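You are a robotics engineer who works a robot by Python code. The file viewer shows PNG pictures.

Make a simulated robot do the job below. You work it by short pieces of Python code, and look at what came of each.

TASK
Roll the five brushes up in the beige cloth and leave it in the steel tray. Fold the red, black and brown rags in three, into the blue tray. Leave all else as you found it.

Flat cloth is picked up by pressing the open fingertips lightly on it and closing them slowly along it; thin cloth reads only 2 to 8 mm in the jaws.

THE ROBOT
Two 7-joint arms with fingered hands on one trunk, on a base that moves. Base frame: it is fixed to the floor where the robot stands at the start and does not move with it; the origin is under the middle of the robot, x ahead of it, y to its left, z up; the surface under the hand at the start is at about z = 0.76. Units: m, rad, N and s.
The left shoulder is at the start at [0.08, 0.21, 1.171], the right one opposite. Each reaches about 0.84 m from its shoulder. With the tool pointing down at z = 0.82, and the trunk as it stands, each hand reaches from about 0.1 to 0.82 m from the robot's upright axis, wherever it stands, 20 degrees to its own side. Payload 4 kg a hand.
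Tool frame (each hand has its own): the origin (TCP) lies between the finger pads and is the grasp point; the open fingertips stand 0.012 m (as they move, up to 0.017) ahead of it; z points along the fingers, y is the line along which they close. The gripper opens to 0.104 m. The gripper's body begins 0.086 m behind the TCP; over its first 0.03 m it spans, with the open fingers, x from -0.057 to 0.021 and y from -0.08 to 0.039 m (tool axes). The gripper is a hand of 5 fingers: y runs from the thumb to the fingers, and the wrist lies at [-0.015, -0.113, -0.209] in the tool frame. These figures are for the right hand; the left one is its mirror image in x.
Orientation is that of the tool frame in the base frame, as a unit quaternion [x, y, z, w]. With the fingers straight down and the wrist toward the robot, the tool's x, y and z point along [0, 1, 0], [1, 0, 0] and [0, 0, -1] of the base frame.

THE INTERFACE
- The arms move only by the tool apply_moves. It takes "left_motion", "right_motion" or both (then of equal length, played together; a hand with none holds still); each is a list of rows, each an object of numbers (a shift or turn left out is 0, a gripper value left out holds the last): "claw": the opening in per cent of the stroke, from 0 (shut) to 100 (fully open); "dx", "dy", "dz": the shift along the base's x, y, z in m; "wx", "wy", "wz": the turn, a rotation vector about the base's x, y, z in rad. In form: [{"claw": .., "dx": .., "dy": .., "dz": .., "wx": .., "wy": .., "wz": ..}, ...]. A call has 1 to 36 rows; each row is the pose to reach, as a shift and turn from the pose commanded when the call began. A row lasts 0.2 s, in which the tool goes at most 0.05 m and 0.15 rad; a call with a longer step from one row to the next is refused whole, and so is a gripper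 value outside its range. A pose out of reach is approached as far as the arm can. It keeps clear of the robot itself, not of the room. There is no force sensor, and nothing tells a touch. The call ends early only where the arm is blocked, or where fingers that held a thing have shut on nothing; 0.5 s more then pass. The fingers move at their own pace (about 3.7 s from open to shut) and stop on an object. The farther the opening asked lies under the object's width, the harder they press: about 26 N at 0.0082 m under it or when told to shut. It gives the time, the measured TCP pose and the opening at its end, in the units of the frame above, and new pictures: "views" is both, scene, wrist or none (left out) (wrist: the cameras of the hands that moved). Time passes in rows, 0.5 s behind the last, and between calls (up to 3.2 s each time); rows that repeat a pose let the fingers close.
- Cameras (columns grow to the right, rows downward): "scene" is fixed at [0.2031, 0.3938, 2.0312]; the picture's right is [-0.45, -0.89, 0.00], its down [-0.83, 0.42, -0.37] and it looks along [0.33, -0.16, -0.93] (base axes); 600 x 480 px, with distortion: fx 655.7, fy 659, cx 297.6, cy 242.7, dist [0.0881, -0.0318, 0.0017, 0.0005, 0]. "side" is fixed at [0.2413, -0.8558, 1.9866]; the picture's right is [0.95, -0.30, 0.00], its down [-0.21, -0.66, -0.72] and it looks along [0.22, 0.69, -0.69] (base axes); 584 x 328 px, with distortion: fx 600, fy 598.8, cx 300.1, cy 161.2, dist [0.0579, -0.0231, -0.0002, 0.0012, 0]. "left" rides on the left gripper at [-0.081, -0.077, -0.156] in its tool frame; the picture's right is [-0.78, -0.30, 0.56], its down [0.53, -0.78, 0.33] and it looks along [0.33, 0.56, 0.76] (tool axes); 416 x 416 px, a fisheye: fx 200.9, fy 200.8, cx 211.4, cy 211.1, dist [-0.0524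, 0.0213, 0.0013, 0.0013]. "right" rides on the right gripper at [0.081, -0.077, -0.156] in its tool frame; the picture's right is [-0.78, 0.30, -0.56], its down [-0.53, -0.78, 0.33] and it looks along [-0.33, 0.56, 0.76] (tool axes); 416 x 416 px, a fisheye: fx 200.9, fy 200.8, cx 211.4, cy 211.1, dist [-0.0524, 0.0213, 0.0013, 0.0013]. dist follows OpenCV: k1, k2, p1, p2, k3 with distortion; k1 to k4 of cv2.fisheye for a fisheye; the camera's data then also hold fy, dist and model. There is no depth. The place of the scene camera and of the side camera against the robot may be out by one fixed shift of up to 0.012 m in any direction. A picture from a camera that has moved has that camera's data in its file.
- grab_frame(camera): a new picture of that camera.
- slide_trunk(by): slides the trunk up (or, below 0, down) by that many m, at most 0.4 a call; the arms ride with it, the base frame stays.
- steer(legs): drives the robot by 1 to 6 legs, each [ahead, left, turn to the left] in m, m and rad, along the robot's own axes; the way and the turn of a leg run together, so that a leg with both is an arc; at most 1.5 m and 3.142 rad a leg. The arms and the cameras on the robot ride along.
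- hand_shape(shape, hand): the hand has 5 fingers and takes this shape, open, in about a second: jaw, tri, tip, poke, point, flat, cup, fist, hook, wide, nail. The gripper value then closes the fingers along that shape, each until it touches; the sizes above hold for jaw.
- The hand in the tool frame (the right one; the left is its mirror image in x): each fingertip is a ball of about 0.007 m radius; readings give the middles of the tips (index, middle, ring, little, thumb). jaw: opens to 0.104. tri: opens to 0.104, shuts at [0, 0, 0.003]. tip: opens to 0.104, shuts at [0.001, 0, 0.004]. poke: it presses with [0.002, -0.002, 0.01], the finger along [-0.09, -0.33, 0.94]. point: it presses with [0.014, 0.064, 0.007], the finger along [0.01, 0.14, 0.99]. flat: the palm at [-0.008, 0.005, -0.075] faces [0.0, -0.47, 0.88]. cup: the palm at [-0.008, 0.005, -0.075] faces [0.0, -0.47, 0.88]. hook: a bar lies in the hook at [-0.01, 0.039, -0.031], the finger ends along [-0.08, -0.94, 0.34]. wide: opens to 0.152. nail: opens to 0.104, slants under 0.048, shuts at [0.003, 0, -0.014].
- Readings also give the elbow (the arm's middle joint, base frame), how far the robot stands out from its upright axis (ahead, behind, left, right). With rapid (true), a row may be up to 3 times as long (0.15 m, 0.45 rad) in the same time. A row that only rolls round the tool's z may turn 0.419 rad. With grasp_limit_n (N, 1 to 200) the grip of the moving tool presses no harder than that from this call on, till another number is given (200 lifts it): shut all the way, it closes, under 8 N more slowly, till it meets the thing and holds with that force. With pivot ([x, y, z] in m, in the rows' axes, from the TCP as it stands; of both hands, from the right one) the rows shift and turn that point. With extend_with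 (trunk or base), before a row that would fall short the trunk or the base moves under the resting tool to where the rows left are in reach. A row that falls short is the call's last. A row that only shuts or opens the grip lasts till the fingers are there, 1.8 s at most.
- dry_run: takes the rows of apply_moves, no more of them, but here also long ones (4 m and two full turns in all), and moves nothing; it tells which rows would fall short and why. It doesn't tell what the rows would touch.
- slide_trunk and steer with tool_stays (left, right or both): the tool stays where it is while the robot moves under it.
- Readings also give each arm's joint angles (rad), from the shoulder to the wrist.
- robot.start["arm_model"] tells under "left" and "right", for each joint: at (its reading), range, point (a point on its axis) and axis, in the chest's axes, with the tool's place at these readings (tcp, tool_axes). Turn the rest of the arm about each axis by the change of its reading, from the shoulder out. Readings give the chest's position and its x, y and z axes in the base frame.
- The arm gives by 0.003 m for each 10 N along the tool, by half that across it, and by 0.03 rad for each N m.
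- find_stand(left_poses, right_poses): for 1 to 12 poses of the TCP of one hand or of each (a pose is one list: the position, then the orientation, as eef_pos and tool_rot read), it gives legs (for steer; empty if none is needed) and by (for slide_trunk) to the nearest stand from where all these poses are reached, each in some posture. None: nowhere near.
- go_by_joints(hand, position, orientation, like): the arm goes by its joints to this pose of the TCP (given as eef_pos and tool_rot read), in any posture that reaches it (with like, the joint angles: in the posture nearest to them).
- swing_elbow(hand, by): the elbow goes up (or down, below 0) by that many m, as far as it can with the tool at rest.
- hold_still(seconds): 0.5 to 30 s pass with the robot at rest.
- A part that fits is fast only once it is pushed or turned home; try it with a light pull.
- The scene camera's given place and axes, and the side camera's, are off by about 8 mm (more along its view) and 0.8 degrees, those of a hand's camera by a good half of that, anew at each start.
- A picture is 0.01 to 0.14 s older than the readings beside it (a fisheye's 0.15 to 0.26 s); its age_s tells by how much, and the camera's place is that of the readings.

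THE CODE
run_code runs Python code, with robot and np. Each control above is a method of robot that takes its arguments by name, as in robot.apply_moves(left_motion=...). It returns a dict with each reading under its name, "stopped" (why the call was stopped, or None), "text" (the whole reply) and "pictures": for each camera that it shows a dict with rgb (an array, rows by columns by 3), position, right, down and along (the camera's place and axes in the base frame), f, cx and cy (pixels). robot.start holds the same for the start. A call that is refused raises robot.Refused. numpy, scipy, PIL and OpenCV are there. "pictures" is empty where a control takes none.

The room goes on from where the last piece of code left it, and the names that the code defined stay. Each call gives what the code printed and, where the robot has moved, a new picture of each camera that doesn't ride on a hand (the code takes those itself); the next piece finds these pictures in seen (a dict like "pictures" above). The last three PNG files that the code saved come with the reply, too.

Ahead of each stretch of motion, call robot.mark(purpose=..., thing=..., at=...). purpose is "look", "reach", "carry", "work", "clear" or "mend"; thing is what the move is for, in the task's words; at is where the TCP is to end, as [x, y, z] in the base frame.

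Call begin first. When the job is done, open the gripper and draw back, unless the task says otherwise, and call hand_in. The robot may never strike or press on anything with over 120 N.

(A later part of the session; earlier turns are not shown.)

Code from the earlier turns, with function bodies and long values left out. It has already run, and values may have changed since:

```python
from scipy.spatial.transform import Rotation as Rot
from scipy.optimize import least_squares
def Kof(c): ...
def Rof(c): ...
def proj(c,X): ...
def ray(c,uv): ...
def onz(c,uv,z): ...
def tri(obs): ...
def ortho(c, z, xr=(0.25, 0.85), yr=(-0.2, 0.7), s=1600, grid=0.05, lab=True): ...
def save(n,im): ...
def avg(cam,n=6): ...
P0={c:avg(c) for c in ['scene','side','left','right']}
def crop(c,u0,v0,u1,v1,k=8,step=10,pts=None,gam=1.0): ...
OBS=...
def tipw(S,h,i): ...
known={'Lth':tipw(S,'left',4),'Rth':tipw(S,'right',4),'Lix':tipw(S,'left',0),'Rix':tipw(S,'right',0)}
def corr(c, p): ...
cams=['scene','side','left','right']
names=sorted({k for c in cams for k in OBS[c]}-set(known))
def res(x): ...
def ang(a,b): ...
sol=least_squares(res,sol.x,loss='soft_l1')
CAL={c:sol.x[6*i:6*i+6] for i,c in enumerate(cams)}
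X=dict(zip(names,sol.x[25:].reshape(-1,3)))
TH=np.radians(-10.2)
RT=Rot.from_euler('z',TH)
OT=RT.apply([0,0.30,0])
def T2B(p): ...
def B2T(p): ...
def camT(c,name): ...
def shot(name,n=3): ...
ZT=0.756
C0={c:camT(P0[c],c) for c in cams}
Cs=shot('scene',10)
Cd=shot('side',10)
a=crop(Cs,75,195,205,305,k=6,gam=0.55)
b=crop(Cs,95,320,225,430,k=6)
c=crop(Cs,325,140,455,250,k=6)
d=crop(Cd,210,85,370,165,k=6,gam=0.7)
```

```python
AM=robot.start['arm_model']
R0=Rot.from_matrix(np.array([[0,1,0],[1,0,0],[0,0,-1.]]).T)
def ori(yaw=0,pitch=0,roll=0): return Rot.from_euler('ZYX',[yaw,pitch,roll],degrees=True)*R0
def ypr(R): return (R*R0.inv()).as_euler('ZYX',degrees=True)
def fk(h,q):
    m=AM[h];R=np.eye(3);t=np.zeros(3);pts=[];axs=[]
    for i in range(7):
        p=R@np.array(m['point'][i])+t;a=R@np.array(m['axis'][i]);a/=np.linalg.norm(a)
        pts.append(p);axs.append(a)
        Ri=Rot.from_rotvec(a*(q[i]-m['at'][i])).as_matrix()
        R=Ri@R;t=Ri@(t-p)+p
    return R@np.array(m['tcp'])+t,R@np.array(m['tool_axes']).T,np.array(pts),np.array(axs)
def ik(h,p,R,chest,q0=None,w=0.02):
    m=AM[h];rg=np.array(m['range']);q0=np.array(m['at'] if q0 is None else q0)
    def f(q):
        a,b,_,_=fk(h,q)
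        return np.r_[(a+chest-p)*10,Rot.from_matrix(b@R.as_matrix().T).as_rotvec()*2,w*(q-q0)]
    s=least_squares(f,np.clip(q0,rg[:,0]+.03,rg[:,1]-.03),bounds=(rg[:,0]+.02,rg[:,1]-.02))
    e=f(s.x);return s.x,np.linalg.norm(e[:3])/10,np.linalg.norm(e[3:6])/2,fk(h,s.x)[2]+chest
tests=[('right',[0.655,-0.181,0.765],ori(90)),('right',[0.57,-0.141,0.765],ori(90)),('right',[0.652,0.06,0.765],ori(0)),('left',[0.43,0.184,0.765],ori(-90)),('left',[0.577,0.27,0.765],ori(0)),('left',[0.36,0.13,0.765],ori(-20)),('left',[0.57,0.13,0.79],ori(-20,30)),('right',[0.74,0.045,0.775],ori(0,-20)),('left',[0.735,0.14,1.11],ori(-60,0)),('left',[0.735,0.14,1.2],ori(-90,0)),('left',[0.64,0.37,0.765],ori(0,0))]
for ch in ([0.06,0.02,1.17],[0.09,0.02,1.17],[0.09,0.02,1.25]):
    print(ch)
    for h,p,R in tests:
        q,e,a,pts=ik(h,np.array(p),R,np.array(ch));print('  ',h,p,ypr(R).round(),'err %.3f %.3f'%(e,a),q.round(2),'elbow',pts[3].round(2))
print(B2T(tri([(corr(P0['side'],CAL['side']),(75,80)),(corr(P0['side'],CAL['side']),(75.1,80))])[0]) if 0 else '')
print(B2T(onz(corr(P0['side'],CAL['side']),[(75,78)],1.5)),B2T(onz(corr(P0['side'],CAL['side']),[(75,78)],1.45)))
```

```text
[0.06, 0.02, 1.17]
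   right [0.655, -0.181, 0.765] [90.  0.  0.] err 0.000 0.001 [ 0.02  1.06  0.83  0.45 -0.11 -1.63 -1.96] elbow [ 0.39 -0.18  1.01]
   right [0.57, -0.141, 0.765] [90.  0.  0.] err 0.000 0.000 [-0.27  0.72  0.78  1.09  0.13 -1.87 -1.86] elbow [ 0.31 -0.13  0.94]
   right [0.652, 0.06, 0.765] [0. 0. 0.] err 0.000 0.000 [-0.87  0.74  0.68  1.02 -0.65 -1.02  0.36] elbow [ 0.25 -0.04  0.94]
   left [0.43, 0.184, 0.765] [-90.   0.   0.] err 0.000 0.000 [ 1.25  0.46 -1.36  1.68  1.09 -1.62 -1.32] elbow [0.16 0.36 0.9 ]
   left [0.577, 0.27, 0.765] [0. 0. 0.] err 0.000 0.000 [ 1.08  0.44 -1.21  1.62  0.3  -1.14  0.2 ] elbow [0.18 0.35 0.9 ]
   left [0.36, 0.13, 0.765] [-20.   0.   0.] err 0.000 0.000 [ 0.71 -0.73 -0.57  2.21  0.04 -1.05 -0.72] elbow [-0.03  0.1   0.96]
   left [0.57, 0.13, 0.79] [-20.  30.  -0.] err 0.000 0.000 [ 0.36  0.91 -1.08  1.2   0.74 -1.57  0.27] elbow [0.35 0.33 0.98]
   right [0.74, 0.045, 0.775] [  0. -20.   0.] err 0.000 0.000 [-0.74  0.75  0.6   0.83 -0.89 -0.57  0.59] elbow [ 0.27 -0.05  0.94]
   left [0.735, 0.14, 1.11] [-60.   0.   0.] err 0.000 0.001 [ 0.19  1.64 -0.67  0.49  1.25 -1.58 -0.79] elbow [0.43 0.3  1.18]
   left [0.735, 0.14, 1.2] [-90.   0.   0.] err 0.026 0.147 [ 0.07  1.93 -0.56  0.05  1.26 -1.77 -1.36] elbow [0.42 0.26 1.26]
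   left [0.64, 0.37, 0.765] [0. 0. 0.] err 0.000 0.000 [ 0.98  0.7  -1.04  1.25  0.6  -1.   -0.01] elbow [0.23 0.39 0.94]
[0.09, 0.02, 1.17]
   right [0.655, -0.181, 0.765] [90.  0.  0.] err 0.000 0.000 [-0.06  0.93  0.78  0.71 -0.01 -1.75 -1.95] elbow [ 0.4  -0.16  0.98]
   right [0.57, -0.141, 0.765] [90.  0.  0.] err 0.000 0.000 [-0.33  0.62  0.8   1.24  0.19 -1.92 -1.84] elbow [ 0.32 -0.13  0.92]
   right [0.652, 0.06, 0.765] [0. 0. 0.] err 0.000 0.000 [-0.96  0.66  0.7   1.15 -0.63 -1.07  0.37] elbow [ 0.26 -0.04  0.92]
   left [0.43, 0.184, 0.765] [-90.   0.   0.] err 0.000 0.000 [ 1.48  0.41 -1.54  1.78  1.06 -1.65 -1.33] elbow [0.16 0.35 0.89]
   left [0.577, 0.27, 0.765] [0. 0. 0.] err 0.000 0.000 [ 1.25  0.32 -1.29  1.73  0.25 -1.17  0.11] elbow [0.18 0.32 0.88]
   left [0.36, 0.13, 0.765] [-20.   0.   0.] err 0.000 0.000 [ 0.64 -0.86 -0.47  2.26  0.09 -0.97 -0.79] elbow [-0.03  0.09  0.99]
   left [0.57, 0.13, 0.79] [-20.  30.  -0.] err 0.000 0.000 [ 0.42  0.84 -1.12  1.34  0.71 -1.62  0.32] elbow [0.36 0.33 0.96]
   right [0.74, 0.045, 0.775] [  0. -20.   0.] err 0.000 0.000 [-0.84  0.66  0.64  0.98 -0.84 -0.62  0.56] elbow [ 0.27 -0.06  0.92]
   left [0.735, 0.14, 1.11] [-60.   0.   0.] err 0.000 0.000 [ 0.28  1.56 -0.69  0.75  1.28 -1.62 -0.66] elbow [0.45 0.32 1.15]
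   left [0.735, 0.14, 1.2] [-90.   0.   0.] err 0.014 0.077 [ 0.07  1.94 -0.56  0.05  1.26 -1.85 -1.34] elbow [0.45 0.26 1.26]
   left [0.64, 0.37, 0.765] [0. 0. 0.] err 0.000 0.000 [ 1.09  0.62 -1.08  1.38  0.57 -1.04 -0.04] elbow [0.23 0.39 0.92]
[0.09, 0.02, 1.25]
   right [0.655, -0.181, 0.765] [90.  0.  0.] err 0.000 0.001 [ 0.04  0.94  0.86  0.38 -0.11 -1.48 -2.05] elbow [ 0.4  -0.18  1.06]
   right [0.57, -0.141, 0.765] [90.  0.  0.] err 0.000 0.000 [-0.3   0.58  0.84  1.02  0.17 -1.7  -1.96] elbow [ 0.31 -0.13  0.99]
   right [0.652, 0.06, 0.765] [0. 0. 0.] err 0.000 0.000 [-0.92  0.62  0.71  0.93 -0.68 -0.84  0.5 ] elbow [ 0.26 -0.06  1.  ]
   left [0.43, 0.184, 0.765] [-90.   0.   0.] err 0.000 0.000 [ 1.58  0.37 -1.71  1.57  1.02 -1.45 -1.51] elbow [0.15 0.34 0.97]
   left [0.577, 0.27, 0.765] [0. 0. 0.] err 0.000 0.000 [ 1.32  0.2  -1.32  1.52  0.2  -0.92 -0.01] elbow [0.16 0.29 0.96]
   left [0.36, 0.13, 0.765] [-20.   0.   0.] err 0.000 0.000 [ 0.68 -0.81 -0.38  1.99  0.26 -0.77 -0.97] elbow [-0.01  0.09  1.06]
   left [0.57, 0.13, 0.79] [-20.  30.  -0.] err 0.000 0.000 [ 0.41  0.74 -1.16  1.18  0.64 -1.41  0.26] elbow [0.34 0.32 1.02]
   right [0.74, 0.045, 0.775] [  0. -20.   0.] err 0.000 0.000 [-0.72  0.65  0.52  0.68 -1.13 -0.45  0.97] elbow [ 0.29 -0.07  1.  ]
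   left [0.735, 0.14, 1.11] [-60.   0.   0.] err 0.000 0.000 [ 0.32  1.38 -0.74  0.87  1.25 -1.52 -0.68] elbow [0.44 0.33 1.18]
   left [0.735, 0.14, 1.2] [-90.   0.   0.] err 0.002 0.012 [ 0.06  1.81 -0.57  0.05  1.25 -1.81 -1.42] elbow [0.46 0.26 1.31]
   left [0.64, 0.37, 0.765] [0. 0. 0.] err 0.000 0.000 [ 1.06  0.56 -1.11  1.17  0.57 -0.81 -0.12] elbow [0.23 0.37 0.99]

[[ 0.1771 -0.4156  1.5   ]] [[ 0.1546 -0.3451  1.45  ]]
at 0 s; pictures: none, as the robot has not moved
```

```python
import time
LAST=dict(robot.start);CMD={};CLAW={'left':100.,'right':100.}
def pose(h,r=None):
    r=r or LAST
    return B2T(r[h+'_eef_pos']),RT.inv()*Rot.from_quat(r[h+'_tool_rot'])
def tips(h,r=None):
    r=r or LAST;p,R=pose(h,r);return p+R.apply(r[h+'_fingertips'])
def sync(r=None):
    for h in('left','right'): CMD[h]=pose(h,r)
def rep(hs=('left','right')):
    for h in hs:
        p,R=pose(h);print(h,p.round(4),'ypr',ypr(R).round(1),'w %.4f'%LAST[h+'_grip_width'],'err',((p-CMD[h][0])*1000).round(1),'q',np.round(LAST[h+'_joint angles'],2),'elb',B2T(LAST[h+'_elbow']).round(2))
    if LAST.get('stopped'): print('STOPPED',LAST['stopped'])
def upd(r):
    global LAST
    LAST=r;return r
def mark(purpose,thing,at): robot.mark(purpose=purpose,thing=thing,at=[float(v) for v in T2B(at)])
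x,y,hd=robot.start['robot x, y, heading']
tg=T2B([0.05,0.02,0]);dth=TH-hd
d=Rot.from_euler('z',-(hd+dth/2)).apply(tg-np.array([x,y,0]))/np.sinc(dth/2/np.pi)
print(d,dth)
mark('reach','the brushes',[0.43,0.365,0.926])
t0=time.time()
r=upd(robot.steer(legs=[[float(d[0]),float(d[1]),float(dth)]]))
print(time.time()-t0,r['text']);sync();rep();print(B2T(r['chest position']))
```

```text
[0.0823 0.3129 0.    ] -0.1800235837034216
2.7358953952789307 clock: 2.8
left_eef_pos: [0.5362, 0.5823, 0.9259]
left_tool_rot: [0.769, 0.639, -0.004, 0.0]
left_grip_width: 0.1038
left_shape: jaw
left_fingertips: [[-0.0062, 0.0578, 0.0032], [0.0109, 0.059, 0.0044], [0.028, 0.0598, 0.0001], [0.043, 0.0579, -0.0191], [-0.0004, -0.0591, 0.0019]]
left_joint angles: [1.609, 0.545, -1.033, 2.211, 0.763, -1.74, -0.065]
left_elbow: [0.233, 0.648, 0.909]
right_eef_pos: [0.5243, 0.2017, 0.913]
right_tool_rot: [0.77, 0.638, -0.001, 0.0]
right_grip_width: 0.1038
right_shape: jaw
right_fingertips: [[0.0066, 0.0571, 0.0034], [-0.0114, 0.0589, 0.0031], [-0.0283, 0.0589, -0.0008], [-0.0429, 0.0575, -0.0187], [-0.0002, -0.058, 0.0025]]
right_joint angles: [-1.21, 0.501, 0.709, 2.005, -0.597, -1.714, 0.169]
right_elbow: [0.207, 0.206, 0.9]
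trunk travel left (down, up): [-0.546, 0.294]
robot x, y, heading: [0.1138, 0.3046, -0.184]
stands out: [0.5, 0.27, 0.43, 0.3]
chest position: [0.1122, 0.31, 1.1706]
chest axes: [[0.9826, -0.1858, -0.0014], [0.1858, 0.9826, -0.0011], [0.0016, 0.0008, 1.0]]
left [0.4246 0.368  0.9259] ypr [-0.4  0.3 -0.4] w 0.1038 err [0. 0. 0.] q [ 1.61  0.55 -1.03  2.21  0.76 -1.74 -0.06] elb [0.11 0.38 0.91]
right [ 0.4803 -0.0086  0.913 ] ypr [-0.5  0.1 -0.1] w 0.1038 err [0. 0. 0.] q [-1.21  0.5   0.71  2.   -0.6  -1.71  0.17] elb [ 0.17 -0.06  0.9 ]
[0.0555 0.025  1.1706]
at 3 s; pictures: scene, side
```

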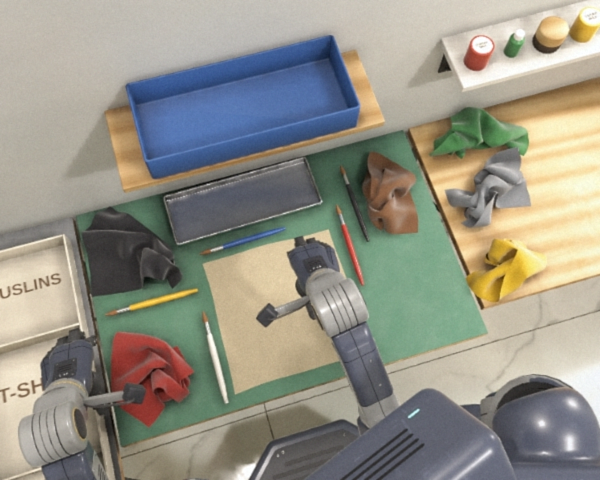

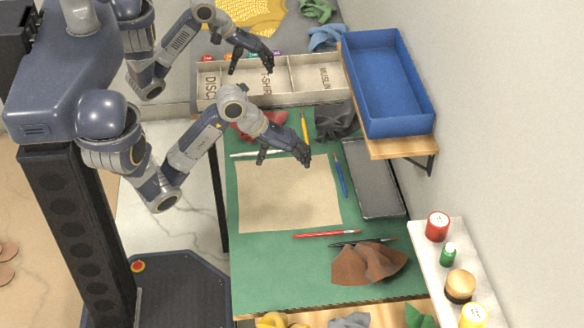

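```python
P1={c:avg(c,4) for c in ['scene','left','right']}
C1={c:camT(P1[c],c) for c in P1}
ks=['cFL','cFR','cNL','cNR','blE','blT','yeE','yeT','whE','whT','reE','reT','bkE','bkT','brC','stNL','stNR','stFR','stFL','tNR','sFL','sFR']
XT={k:B2T(X[k]) for k in X}
save('a.png',crop(C1['left'],60,20,400,340,k=4,step=20,pts=proj(C1['left'],[XT[k] for k in ks])))
save('b.png',crop(C1['right'],0,20,340,340,k=4,step=20,pts=proj(C1['right'],[XT[k] for k in ks])))
```

```text
at 3 s; pictures: a.png, b.png
```

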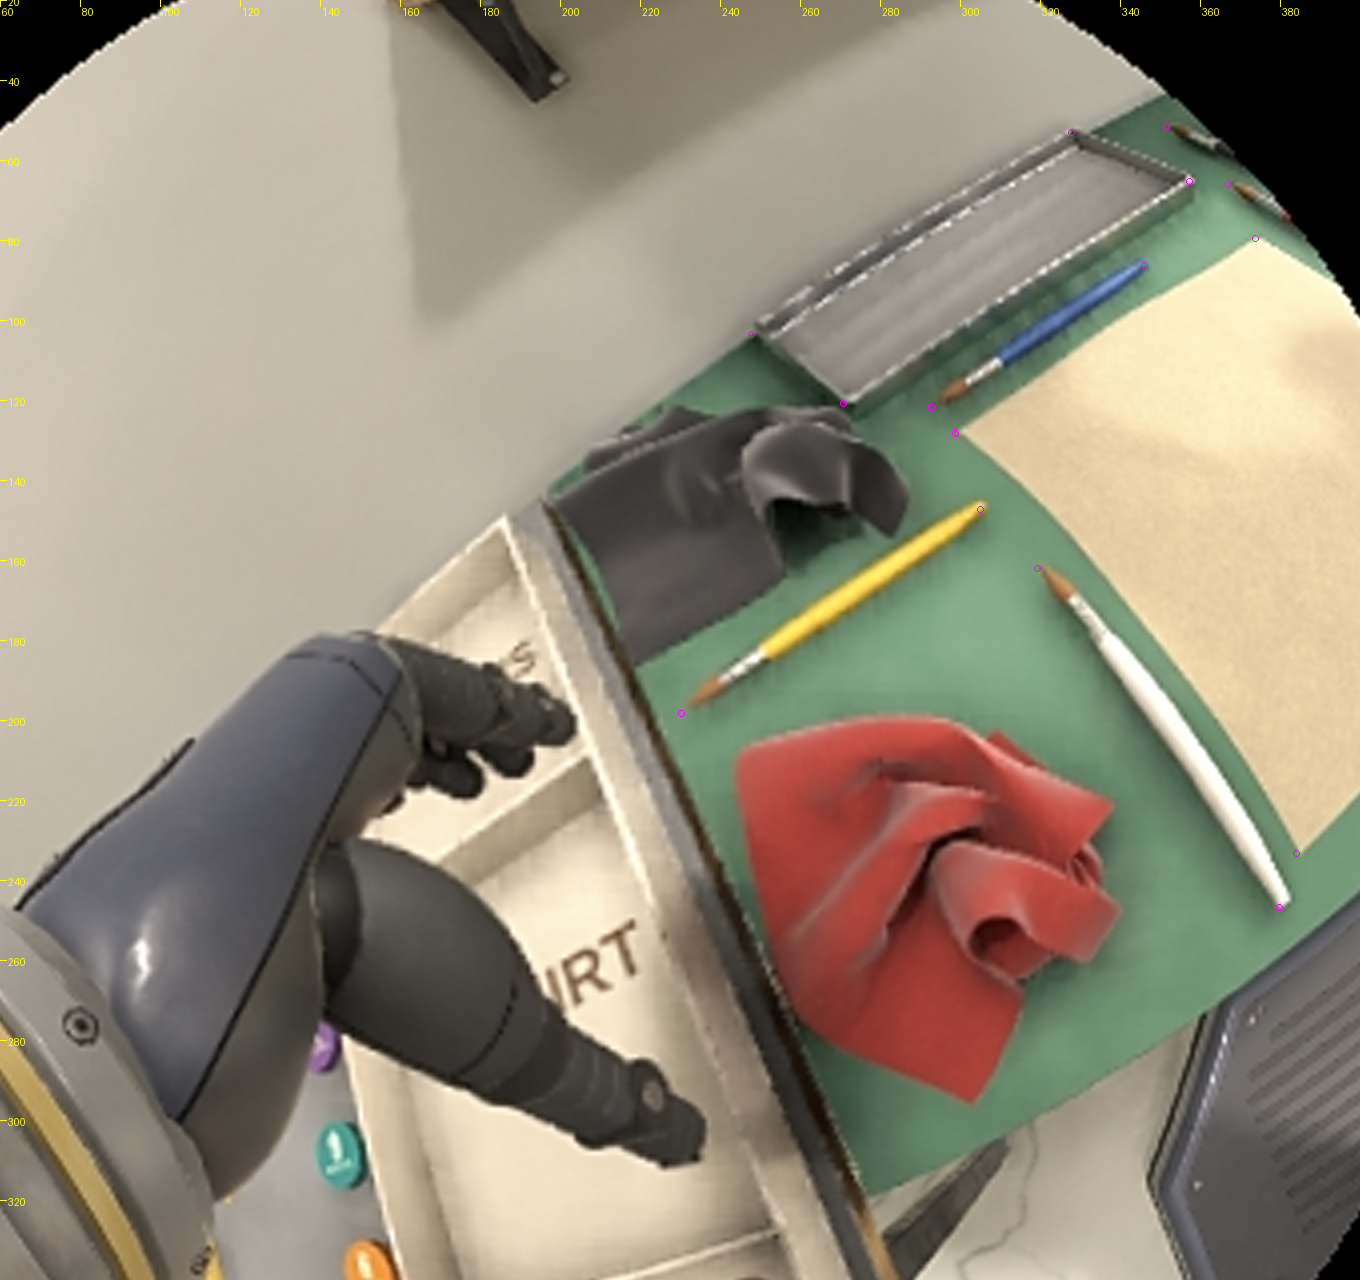

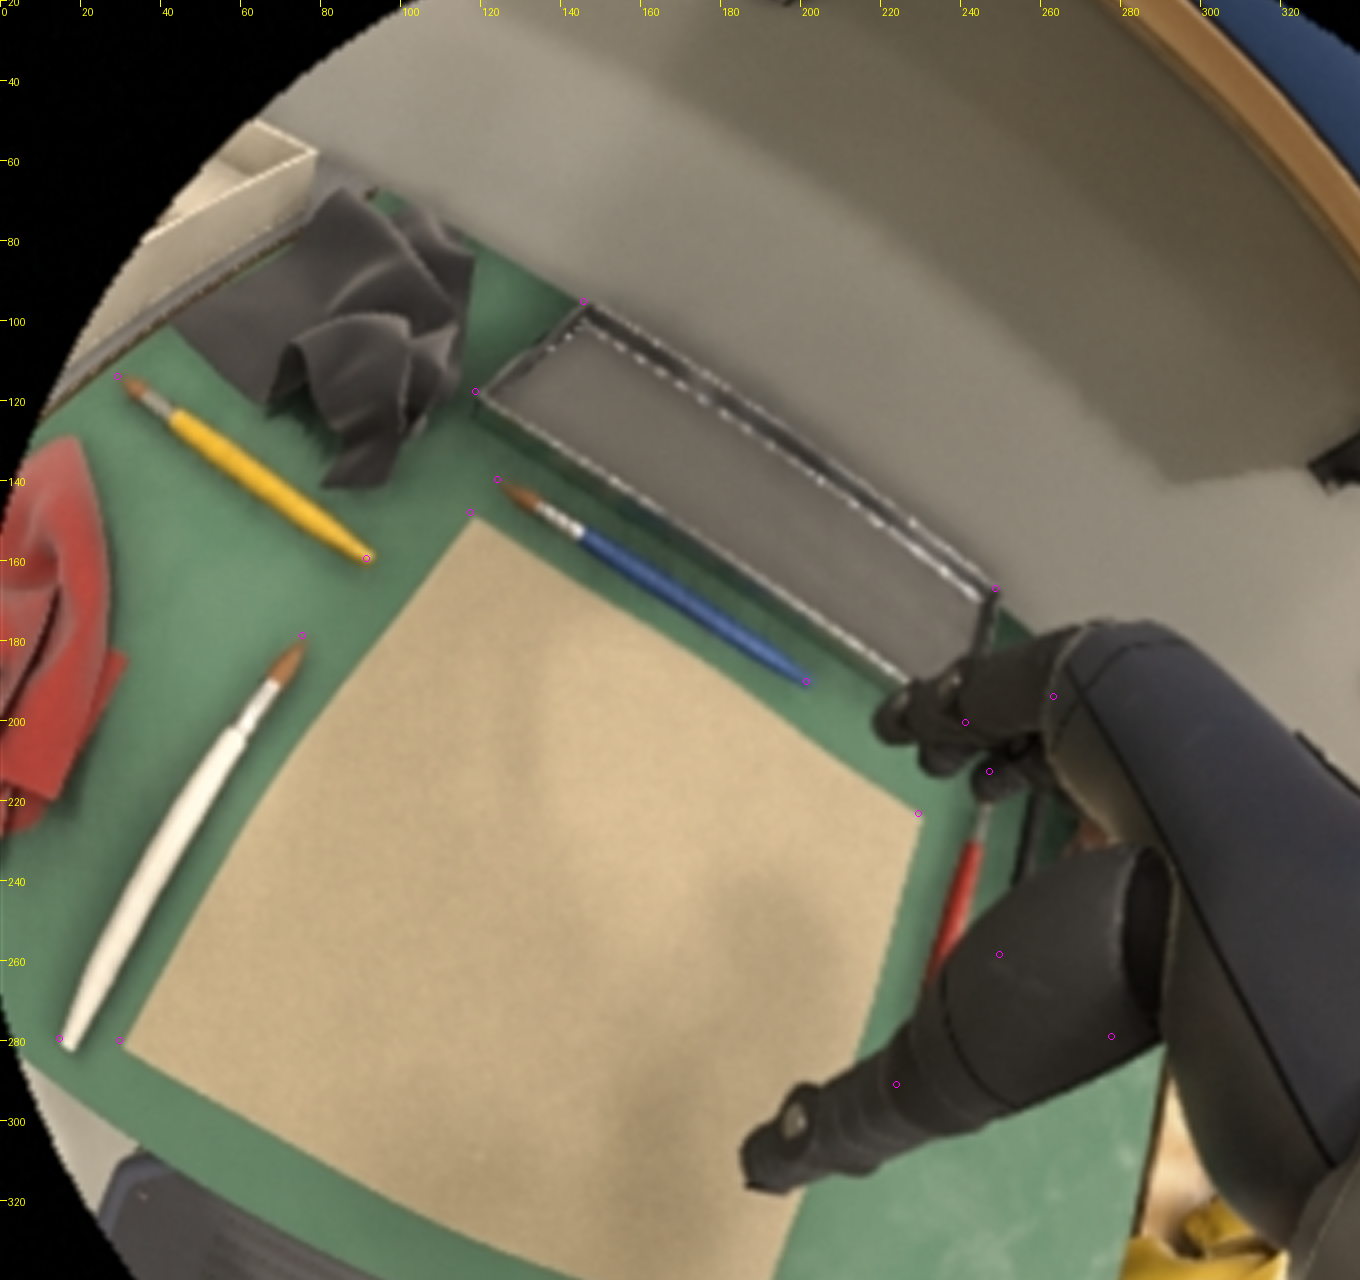

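```python
l2=dict(cFL=(959,430),cFR=(1257,238),cNL=(1299,852),blE=(1145,263),blT=(938,403),yeE=(985,505),yeT=(690,707),whE=(1285,906),whT=(1040,565),stNL=(847,403),stNR=(1192,180),stFR=(1073,130),stFL=(754,323),bkT=(1170,125),reT=(1232,183))
r2=dict(cFL=(474,517),cFR=(924,818),cNL=(123,1046),blE=(810,684),blT=(504,484),yeE=(373,561),yeT=(121,377),whE=(65,1049),whT=(304,642),stNL=(478,398),stFL=(587,301),stFR=(999,591))
VIEWS=[(c,P0[c],OBS[c],0) for c in cams]+[('left',P1['left'],{k:np.array(v)/4+[60,20] for k,v in l2.items()},1),('right',P1['right'],{k:np.array(v)/4+[0,20] for k,v in r2.items()},1)]
def res2(x):
    r=[];Xx=dict(zip(names,x[28:].reshape(-1,3)));Xx.update(known)
    od=x[25:28];Ro=Rot.from_euler('z',od[2])
    for n,c,ob,st in VIEWS:
        i=cams.index(n);cc=corr(c,x[6*i:6*i+6]);ks=list(ob)
        Y=np.array([Xx[k] for k in ks])
        if st==0 and n in('left','right'): Y=np.array([y if k in known else Ro.apply(y)+[od[0],od[1],0] for k,y in zip(ks,Y)])
        elif st==0: Y=np.array([Ro.inv().apply(y-[od[0],od[1],0]) if k in known else y for k,y in zip(ks,Y)])
        e=proj(cc,Y)-np.array([ob[k] for k in ks])
        w=np.array([(1.5 if n in('left','right') else 0.8) if k in known else (0.8 if k[-1]=='T' or k[:2]=='st' else 0.4) for k in ks])
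        r+=list((e/w[:,None]).ravel())
    for i in range(4):
        p=x[6*i:6*i+6];r+=list(p[:3]/(0.009 if i<2 else 0.005))+list(p[3:]/(0.009 if i<2 else 0.003))
    r+=list(od/0.003)
    for k in['cFL','cFR','cNR','cNL']: r.append((Xx[k][2]-x[24]-0.001)/0.0005)
    for k in['tNR','tFR']: r.append((Xx[k][2]-x[24])/0.0005)
    return np.array(r)
sol2=least_squares(res2,np.r_[sol.x[:25],0,0,0,sol.x[25:]],loss='soft_l1')
print(np.sqrt(np.mean(sol2.fun**2)),'table',sol2.x[24],'odo',sol2.x[25:28])
CAL={c:sol2.x[6*i:6*i+6] for i,c in enumerate(cams)};print(CAL)
XT={k:B2T(v) for k,v in zip(names,sol2.x[28:].reshape(-1,3))}
for k in names: print(k,XT[k])

from scipy.interpolate import PchipInterpolator
def W2C(w): return float(np.clip(w/0.104*100,0,100))
def path(h,wps,start=None):
    """wps: list of (row number, pos or None, (yaw,pitch,roll) or None, width or None); smooth through them"""
    p,R=start or CMD[h];e=ypr(R);c=CLAW[h]
    ts=[0];V=[np.r_[p,e]];Cc=[c]
    for t,pp,ee,w in wps:
        if pp is not None: p=np.array(pp,float)
        if ee is not None: e=np.array(list(ee)+[0]*(3-len(ee)),float)
        if w is not None: c=W2C(w)
        ts.append(t);V.append(np.r_[p,e]);Cc.append(c)
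    f=PchipInterpolator([-1e-3]+ts+[ts[-1]+1e-3],np.array([V[0]]+V+[V[-1]])) if EASE else PchipInterpolator(ts,np.array(V))
    out=[]
    for t in range(1,ts[-1]+1):
        v=f(t);out.append((v[:3],ori(*v[3:]),float(np.interp(t,ts,Cc))))
    return out
EASE=True
def torows(h,seq,base):
    p0,Rb=base;rows=[]
    for p,R,c in seq:
        d=RT.apply(p-p0);w=RT.apply((R*Rb.inv()).as_rotvec())
        rows.append(dict(claw=float(c),dx=float(d[0]),dy=float(d[1]),dz=float(d[2]),wx=float(w[0]),wy=float(w[1]),wz=float(w[2])))
    return rows
def steps(h,seq):
    p,R=CMD[h];a=b=0
    for pp,RR,c in seq:
        a=max(a,np.linalg.norm(pp-p));b=max(b,(RR*R.inv()).magnitude());p,R=pp,RR
    return a,b
def pad(seqs):
    n=max(len(s) for s in seqs.values())
    return {h:s+[s[-1]]*(n-len(s)) for h,s in seqs.items()},n
def dry(left=None,right=None):
    seqs,n=pad({h:s for h,s in(('left',left),('right',right)) if s})
    idx=np.unique(np.linspace(0,n-1,min(n,36)).round().astype(int))
    print({h:np.round(steps(h,s),3) for h,s in seqs.items()},n)
    r=robot.dry_run(**{h+'_motion':torows(h,[s[i] for i in idx],CMD[h]) for h,s in seqs.items()});print(r['text'][:700])
def go(left=None,right=None,**kw):
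    seqs,n=pad({h:s for h,s in(('left',left),('right',right)) if s})
    for h,s in seqs.items():
        a,b=steps(h,s);lim=3 if kw.get('rapid') else 1
        assert a<=0.0499*lim and b<=0.1499*lim,(h,a,b)
    t0=time.time()
    for i in range(0,n,36):
        r=upd(robot.apply_moves(**{h+'_motion':torows(h,s[i:i+36],CMD[h]) for h,s in seqs.items()},**kw))
        for h,s in seqs.items():
            l=s[i:i+36][-1];CMD[h]=(l[0],l[1]);CLAW[h]=l[2]
        if r['stopped']:
            print('STOPPED',r['stopped'],r['text'][:400]);rep(list(seqs));sync();return False
    rep(list(seqs));print('wall %.0fs'%(time.time()-t0),'clock',r['clock']);return True
ZT=float(sol2.x[24])
L=path('left',[(14,[0.576,0.266,0.80],(0,0),0.030)]);Rr=path('right',[(14,[0.651,0.058,0.80],(1,0),0.026)])
dry(L,Rr)
```

```text
0.5901175911777643 table 0.7565742074418818 odo [0.0009 0.0018 0.0006]
{'scene': array([ 0.0074,  0.013 , -0.0016,  0.0024, -0.0018, -0.0006]), 'side': array([-0.0092, -0.0059, -0.0001,  0.0067,  0.0036, -0.0007]), 'left': array([-0.0009,  0.0005,  0.0008,  0.0037, -0.0009, -0.0079]), 'right': array([-0.003 , -0.0027,  0.0081, -0.0031, -0.0022,  0.005 ])}
bBL [0.8021 0.1913 1.1476]
bBR [ 0.8028 -0.1517  1.1503]
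bFL [0.6627 0.1905 1.148 ]
bFR [ 0.6614 -0.1514  1.1504]
bkE [ 0.5763 -0.1835  0.7625]
bkT [ 0.7596 -0.1839  0.765 ]
blE [ 0.6532 -0.0258  0.7626]
blT [0.6486 0.1574 0.7642]
brC [ 0.5669 -0.2906  0.7593]
cFL [0.6284 0.1587 0.7576]
cFR [ 0.6272 -0.1131  0.7577]
cNL [0.3554 0.1615 0.7574]
cNR [ 0.3542 -0.1099  0.7577]
can [ 0.7432 -0.407   1.1053]
cap [ 0.7443 -0.4726  1.1099]
reE [ 0.4884 -0.1415  0.7627]
reT [ 0.6734 -0.1463  0.7649]
sBR [ 0.8064 -0.2017  1.0893]
sFL [0.6575 0.2402 1.0854]
sFR [ 0.6582 -0.2013  1.0874]
stFL [0.7902 0.2018 0.7749]
stFR [ 0.7951 -0.1122  0.7758]
stNL [0.6772 0.1981 0.7754]
stNR [ 0.6839 -0.1155  0.7748]
tFR [ 0.8092 -0.348   0.7566]
tNR [ 0.3286 -0.3481  0.7564]
wFL [ 0.699  -0.3667  1.0599]
whE [0.342  0.1808 0.7631]
whT [0.5282 0.1812 0.7629]
yeE [0.5758 0.1811 0.7615]
yeT [0.5768 0.3666 0.7629]
{'left': array([0.024, 0.001]), 'right': array([0.023, 0.003])} 14
every row is in reach
left fingertips at the last pose, as now bent (base frame): [[0.722, 0.438, 0.798], [0.726, 0.455, 0.797], [0.73, 0.471, 0.801], [0.73, 0.487, 0.82], [0.608, 0.465, 0.799]]
right fingertips at the last pose, as now bent (base frame): [[0.761, 0.233, 0.797], [0.76, 0.216, 0.796], [0.757, 0.199, 0.8], [0.753, 0.185, 0.819], [0.645, 0.246, 0.798]]
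at 3 s; pictures: scene, side
```

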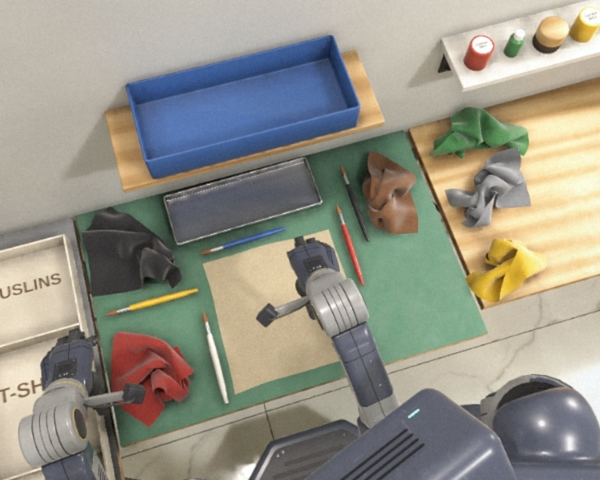

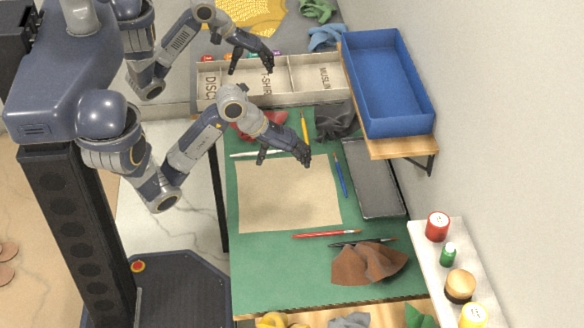

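```python
mark('reach','blue and yellow brushes',[0.651,0.056,0.795])
L=path('left',[(14,[0.576,0.263,0.80],(0,0),0.028)]);Rr=path('right',[(14,[0.651,0.056,0.795],(1.4,0),0.024)])
go(L,Rr)
print(LAST['left_fingertips'],LAST['right_fingertips'])
def handview(h,k=5,box=(130,150,330,330),pts=None,c=None):
    c=c or shot(h,2);return crop(c,*box,k=k,step=20,pts=None if pts is None else proj(c,pts)),c
def line(a,b,n=12): return np.linspace(a,b,n)
a,cl=handview('left',4,(110,130,330,330),np.vstack([tips('left'),line(XT['yeE'],XT['yeT'])]))
b,cr=handview('right',4,(90,130,310,330),np.vstack([tips('right'),line(XT['blE'],XT['blT'])]))
save('a.png',np.hstack([a,b]))
```

```text
left [0.5754 0.262  0.8004] ypr [0.1 0.  0. ] w 0.0267 err [-0.6 -1.   0.4] q [ 1.03  0.5  -1.19  1.71  0.31 -1.25  0.27] elb [0.19 0.36 0.9 ]
right [0.6495 0.0556 0.796 ] ypr [ 1.4 -0.1  0.1] w 0.0242 err [-1.5 -0.4  1. ] q [-0.87  0.75  0.67  1.11 -0.6  -1.1   0.27] elb [ 0.25 -0.03  0.94]
wall 7s clock 6.8
[[-0.0061, 0.0206, 0.0039], [0.0115, 0.0214, 0.0036], [0.0266, 0.0216, 0.0004], [0.0429, 0.0231, -0.0118], [-0.0001, -0.0217, 0.0034]] [[0.0057, 0.0192, 0.0038], [-0.0108, 0.0191, 0.0044], [-0.0276, 0.0193, -0.0002], [-0.0432, 0.0222, -0.0115], [-0.0002, -0.0196, 0.0034]]
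at 7 s; pictures: scene, side, a.png
```

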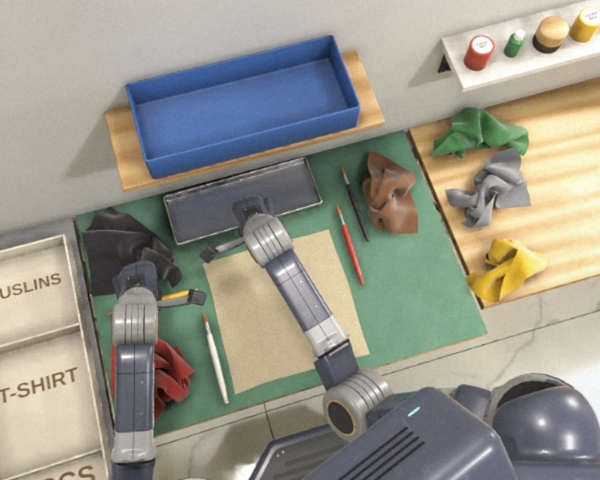

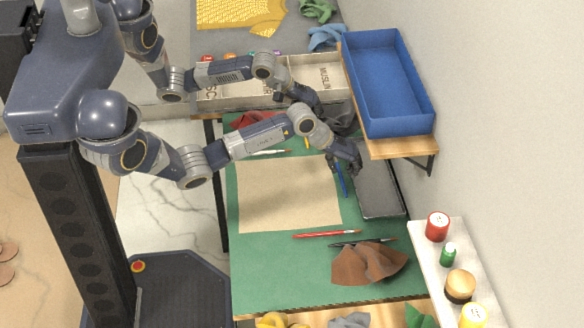

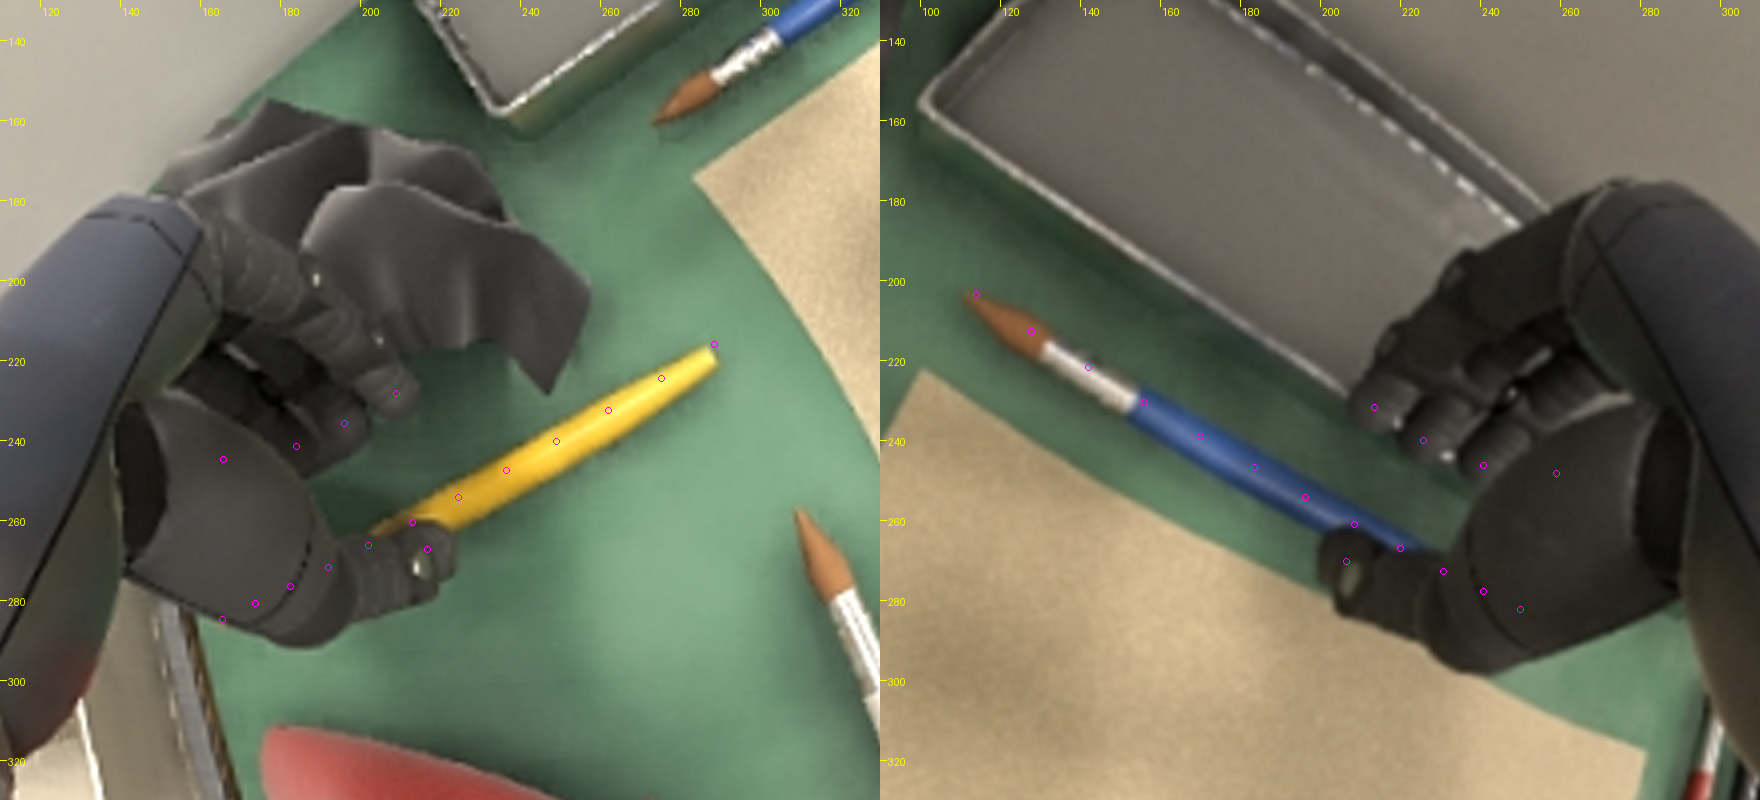

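```python
mark('reach','blue and yellow brushes',[0.652,0.056,0.769])
L=path('left',[(4,[0.5757,0.264,0.7688],None,0.024),(5,None,None,0.022),(9,None,None,0.006)])
Rr=path('right',[(4,[0.652,0.056,0.7685],None,0.021),(5,None,None,0.021),(9,None,None,0.005)])
go(L,Rr,grasp_limit_n=8)
print(tips('left'),tips('right'))
a,cl=handview('left',4,(110,130,330,330),tips('left'));b,cr=handview('right',4,(90,130,310,330),tips('right'))
save('a.png',np.hstack([a,b]))
```

```text
left [0.5738 0.2633 0.7706] ypr [ 0.1 -0.2  0. ] w 0.0143 err [-1.9 -0.7  1.8] q [ 1.06  0.44 -1.21  1.65  0.28 -1.16  0.24] elb [0.18 0.35 0.9 ]
right [0.6536 0.0563 0.7799] ypr [ 1.4 -1.4  0. ] w 0.0146 err [ 1.6  0.3 11.4] q [-0.87  0.74  0.69  1.06 -0.62 -1.02  0.29] elb [ 0.25 -0.03  0.94]
wall 54s clock 19.3
[[0.5859 0.2573 0.7681]
 [0.5876 0.2744 0.7664]
 [0.5843 0.2902 0.7704]
 [0.5837 0.3053 0.7827]
 [0.5633 0.2618 0.7697]] [[0.6659 0.0623 0.7777]
 [0.6617 0.0467 0.7801]
 [0.6641 0.0287 0.7806]
 [0.6665 0.0146 0.7929]
 [0.6457 0.057  0.7792]]
at 20 s; pictures: scene, side, a.png
```

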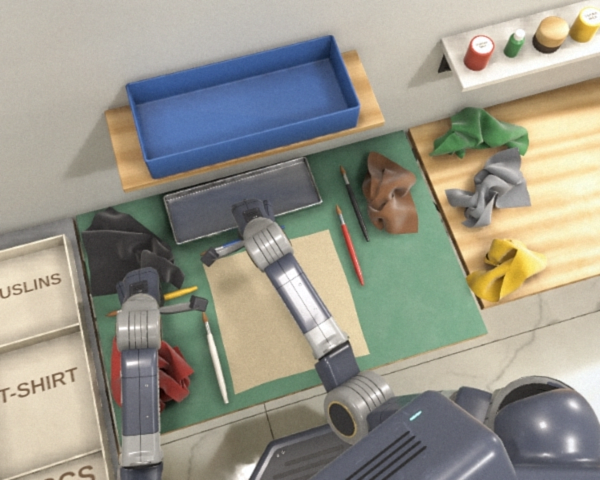

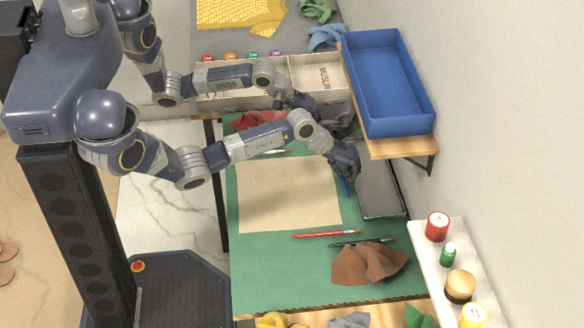

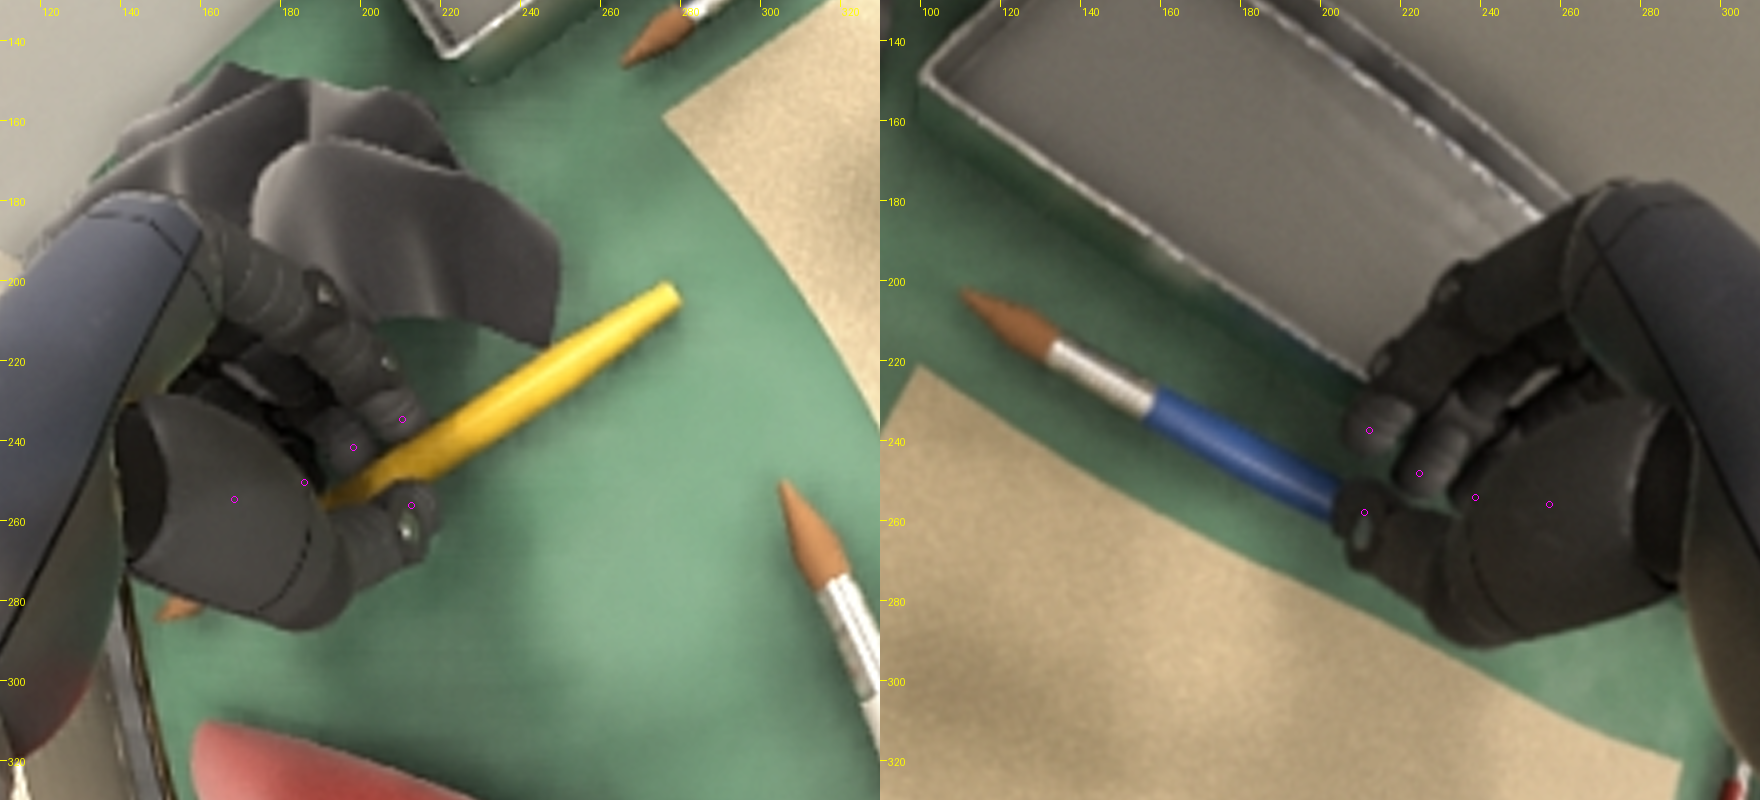

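```python
print(LAST['text'])
cd=shot('side',6);cl=shot('left',4);cr=shot('right',4)
save('a.png',np.hstack([crop(cd,310,130,390,210,k=10,pts=proj(cd,tips('right')),gam=0.7),crop(cr,180,200,260,280,k=10,gam=0.6,pts=proj(cr,tips('right')))]))
print(proj(cl,tips('right')))
save('b.png',crop(cl,240,30,400,190,k=6,pts=proj(cl,tips('right')),gam=0.7))
```

```text
clock: 19.3
left_eef_pos: [0.6645, 0.4528, 0.7706]
left_tool_rot: [0.767, 0.642, 0.001, 0.001]
left_grip_width: 0.0143
left_shape: jaw
left_fingertips: [[-0.006, 0.0121, 0.0025], [0.0111, 0.0138, 0.0042], [0.0269, 0.0105, 0.0002], [0.042, 0.01, -0.0121], [-0.0015, -0.0105, 0.0009]]
left_joint angles: [1.061, 0.443, -1.211, 1.646, 0.278, -1.159, 0.236]
left_elbow: [0.292, 0.606, 0.897]
right_eef_pos: [0.7064, 0.2349, 0.7799]
right_tool_rot: [0.759, 0.651, 0.008, 0.009]
right_grip_width: 0.0146
right_shape: jaw
right_fingertips: [[0.0057, 0.0124, 0.0025], [-0.0098, 0.0078, 0.0], [-0.0278, 0.0098, -0.0005], [-0.042, 0.0121, -0.0127], [0.0009, -0.0079, 0.0005]]
right_joint angles: [-0.873, 0.744, 0.691, 1.061, -0.625, -1.018, 0.286]
right_elbow: [0.29, 0.219, 0.939]
left joints allow a turn about the tool's z of: [3.142, -1.745]
right joints allow a turn about the tool's z of: [1.047, -1.571]
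trunk travel left (down, up): [-0.546, 0.294]
robot x, y, heading: [0.1139, 0.3046, -0.184]
stands out: [0.65, 0.27, 0.39, 0.3]
chest position: [0.1105, 0.3101, 1.1707]
chest axes: [[0.9826, -0.1859, 0.0001], [0.1859, 0.9826, -0.0009], [0.0001, 0.0009, 1.0]]
[[315.282   86.9069]
 [326.0245  81.4322]
 [334.21    74.6402]
 [338.4272  61.7999]
 [329.5286  91.0192]]
at 25 s; pictures: a.png, b.png
```

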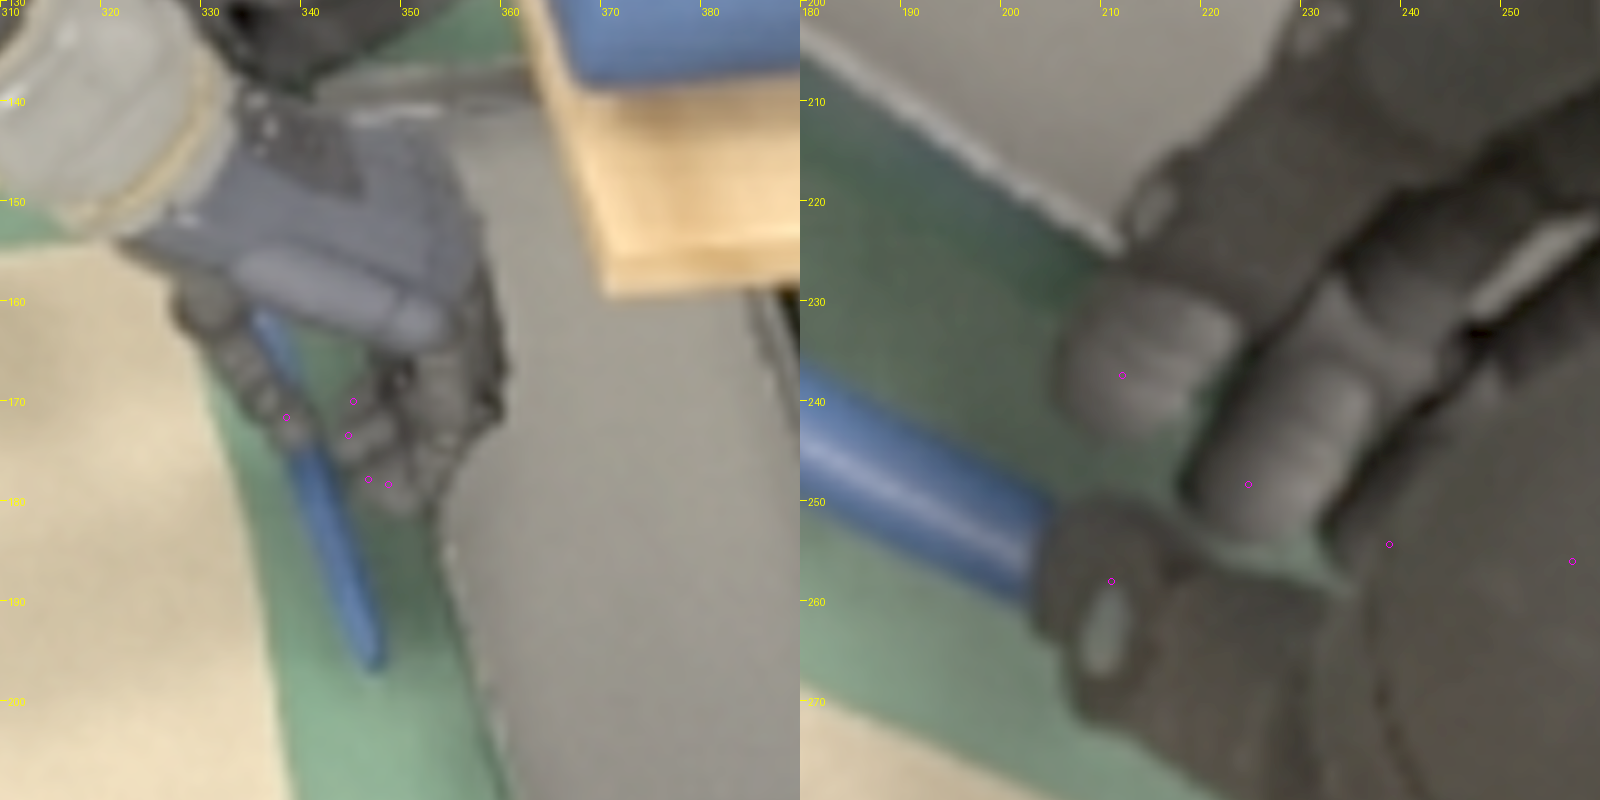

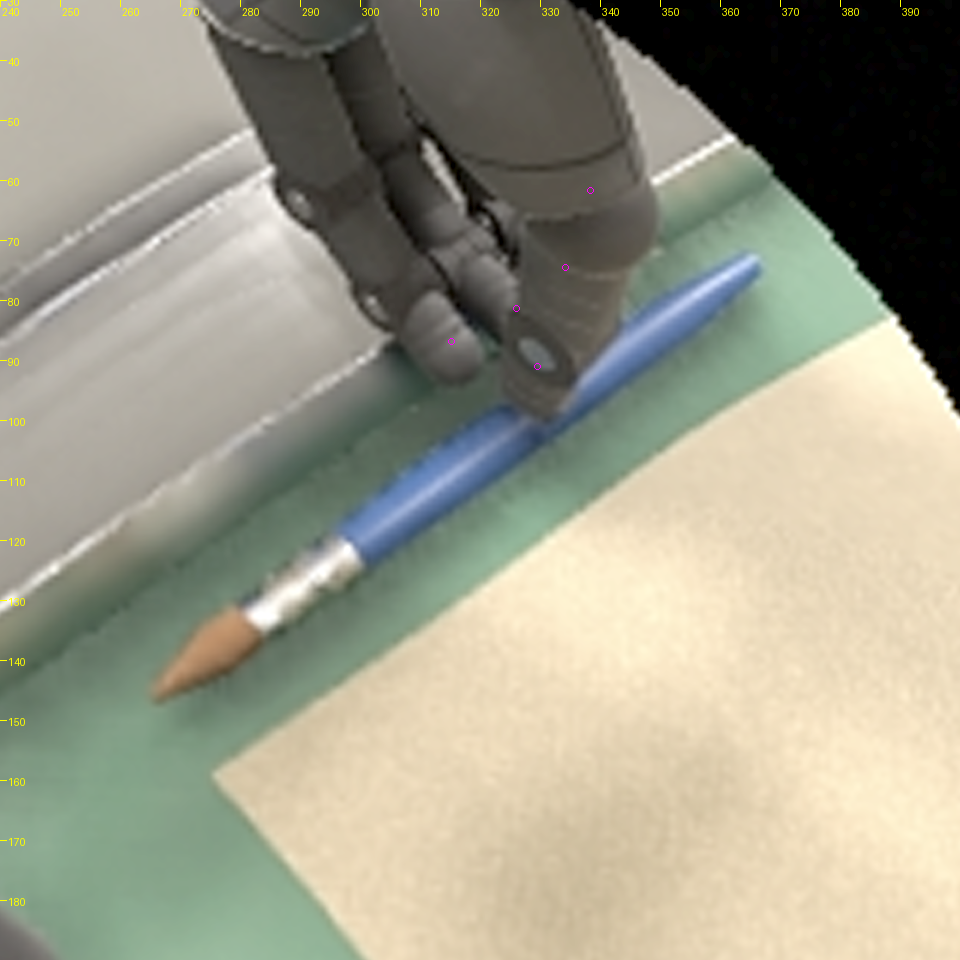

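```python
mark('mend','blue brush',[0.637,0.056,0.771])
Rr=path('right',[(3,[0.648,0.056,0.784],None,0.026),(5,[0.6435,0.056,0.781],None,0.026),(9,[0.638,0.056,0.7705],None,0.026)])
L=path('left',[(9,[0.560,0.255,0.815],None,None)])
go(L,Rr)
print(tips('left'),tips('right'))
a,cl=handview('left',4,(110,130,330,330),tips('left'));b,cr=handview('right',4,(90,130,310,330),tips('right'))
save('a.png',np.hstack([a,b]))
```

```text
left [0.5588 0.2542 0.8162] ypr [0.1 0.  0. ] w 0.0143 err [-1.2 -0.8  1.2] q [ 1.06  0.48 -1.2   1.8   0.3  -1.32  0.29] elb [0.18 0.36 0.9 ]
right [0.6368 0.0554 0.7719] ypr [ 1.4 -0.1  0.1] w 0.0264 err [-1.2 -0.6  1.4] q [-0.91  0.7   0.7   1.12 -0.6  -1.05  0.29] elb [ 0.23 -0.04  0.93]
wall 8s clock 27.4
[[0.5708 0.2487 0.8124]
 [0.5726 0.2653 0.812 ]
 [0.5693 0.2811 0.816 ]
 [0.5687 0.2962 0.8283]
 [0.5483 0.2527 0.8153]] [[0.6568 0.0611 0.768 ]
 [0.6566 0.0448 0.768 ]
 [0.6569 0.0289 0.7721]
 [0.6597 0.0127 0.7838]
 [0.6158 0.055  0.7693]]
at 27 s; pictures: scene, side, a.png
```

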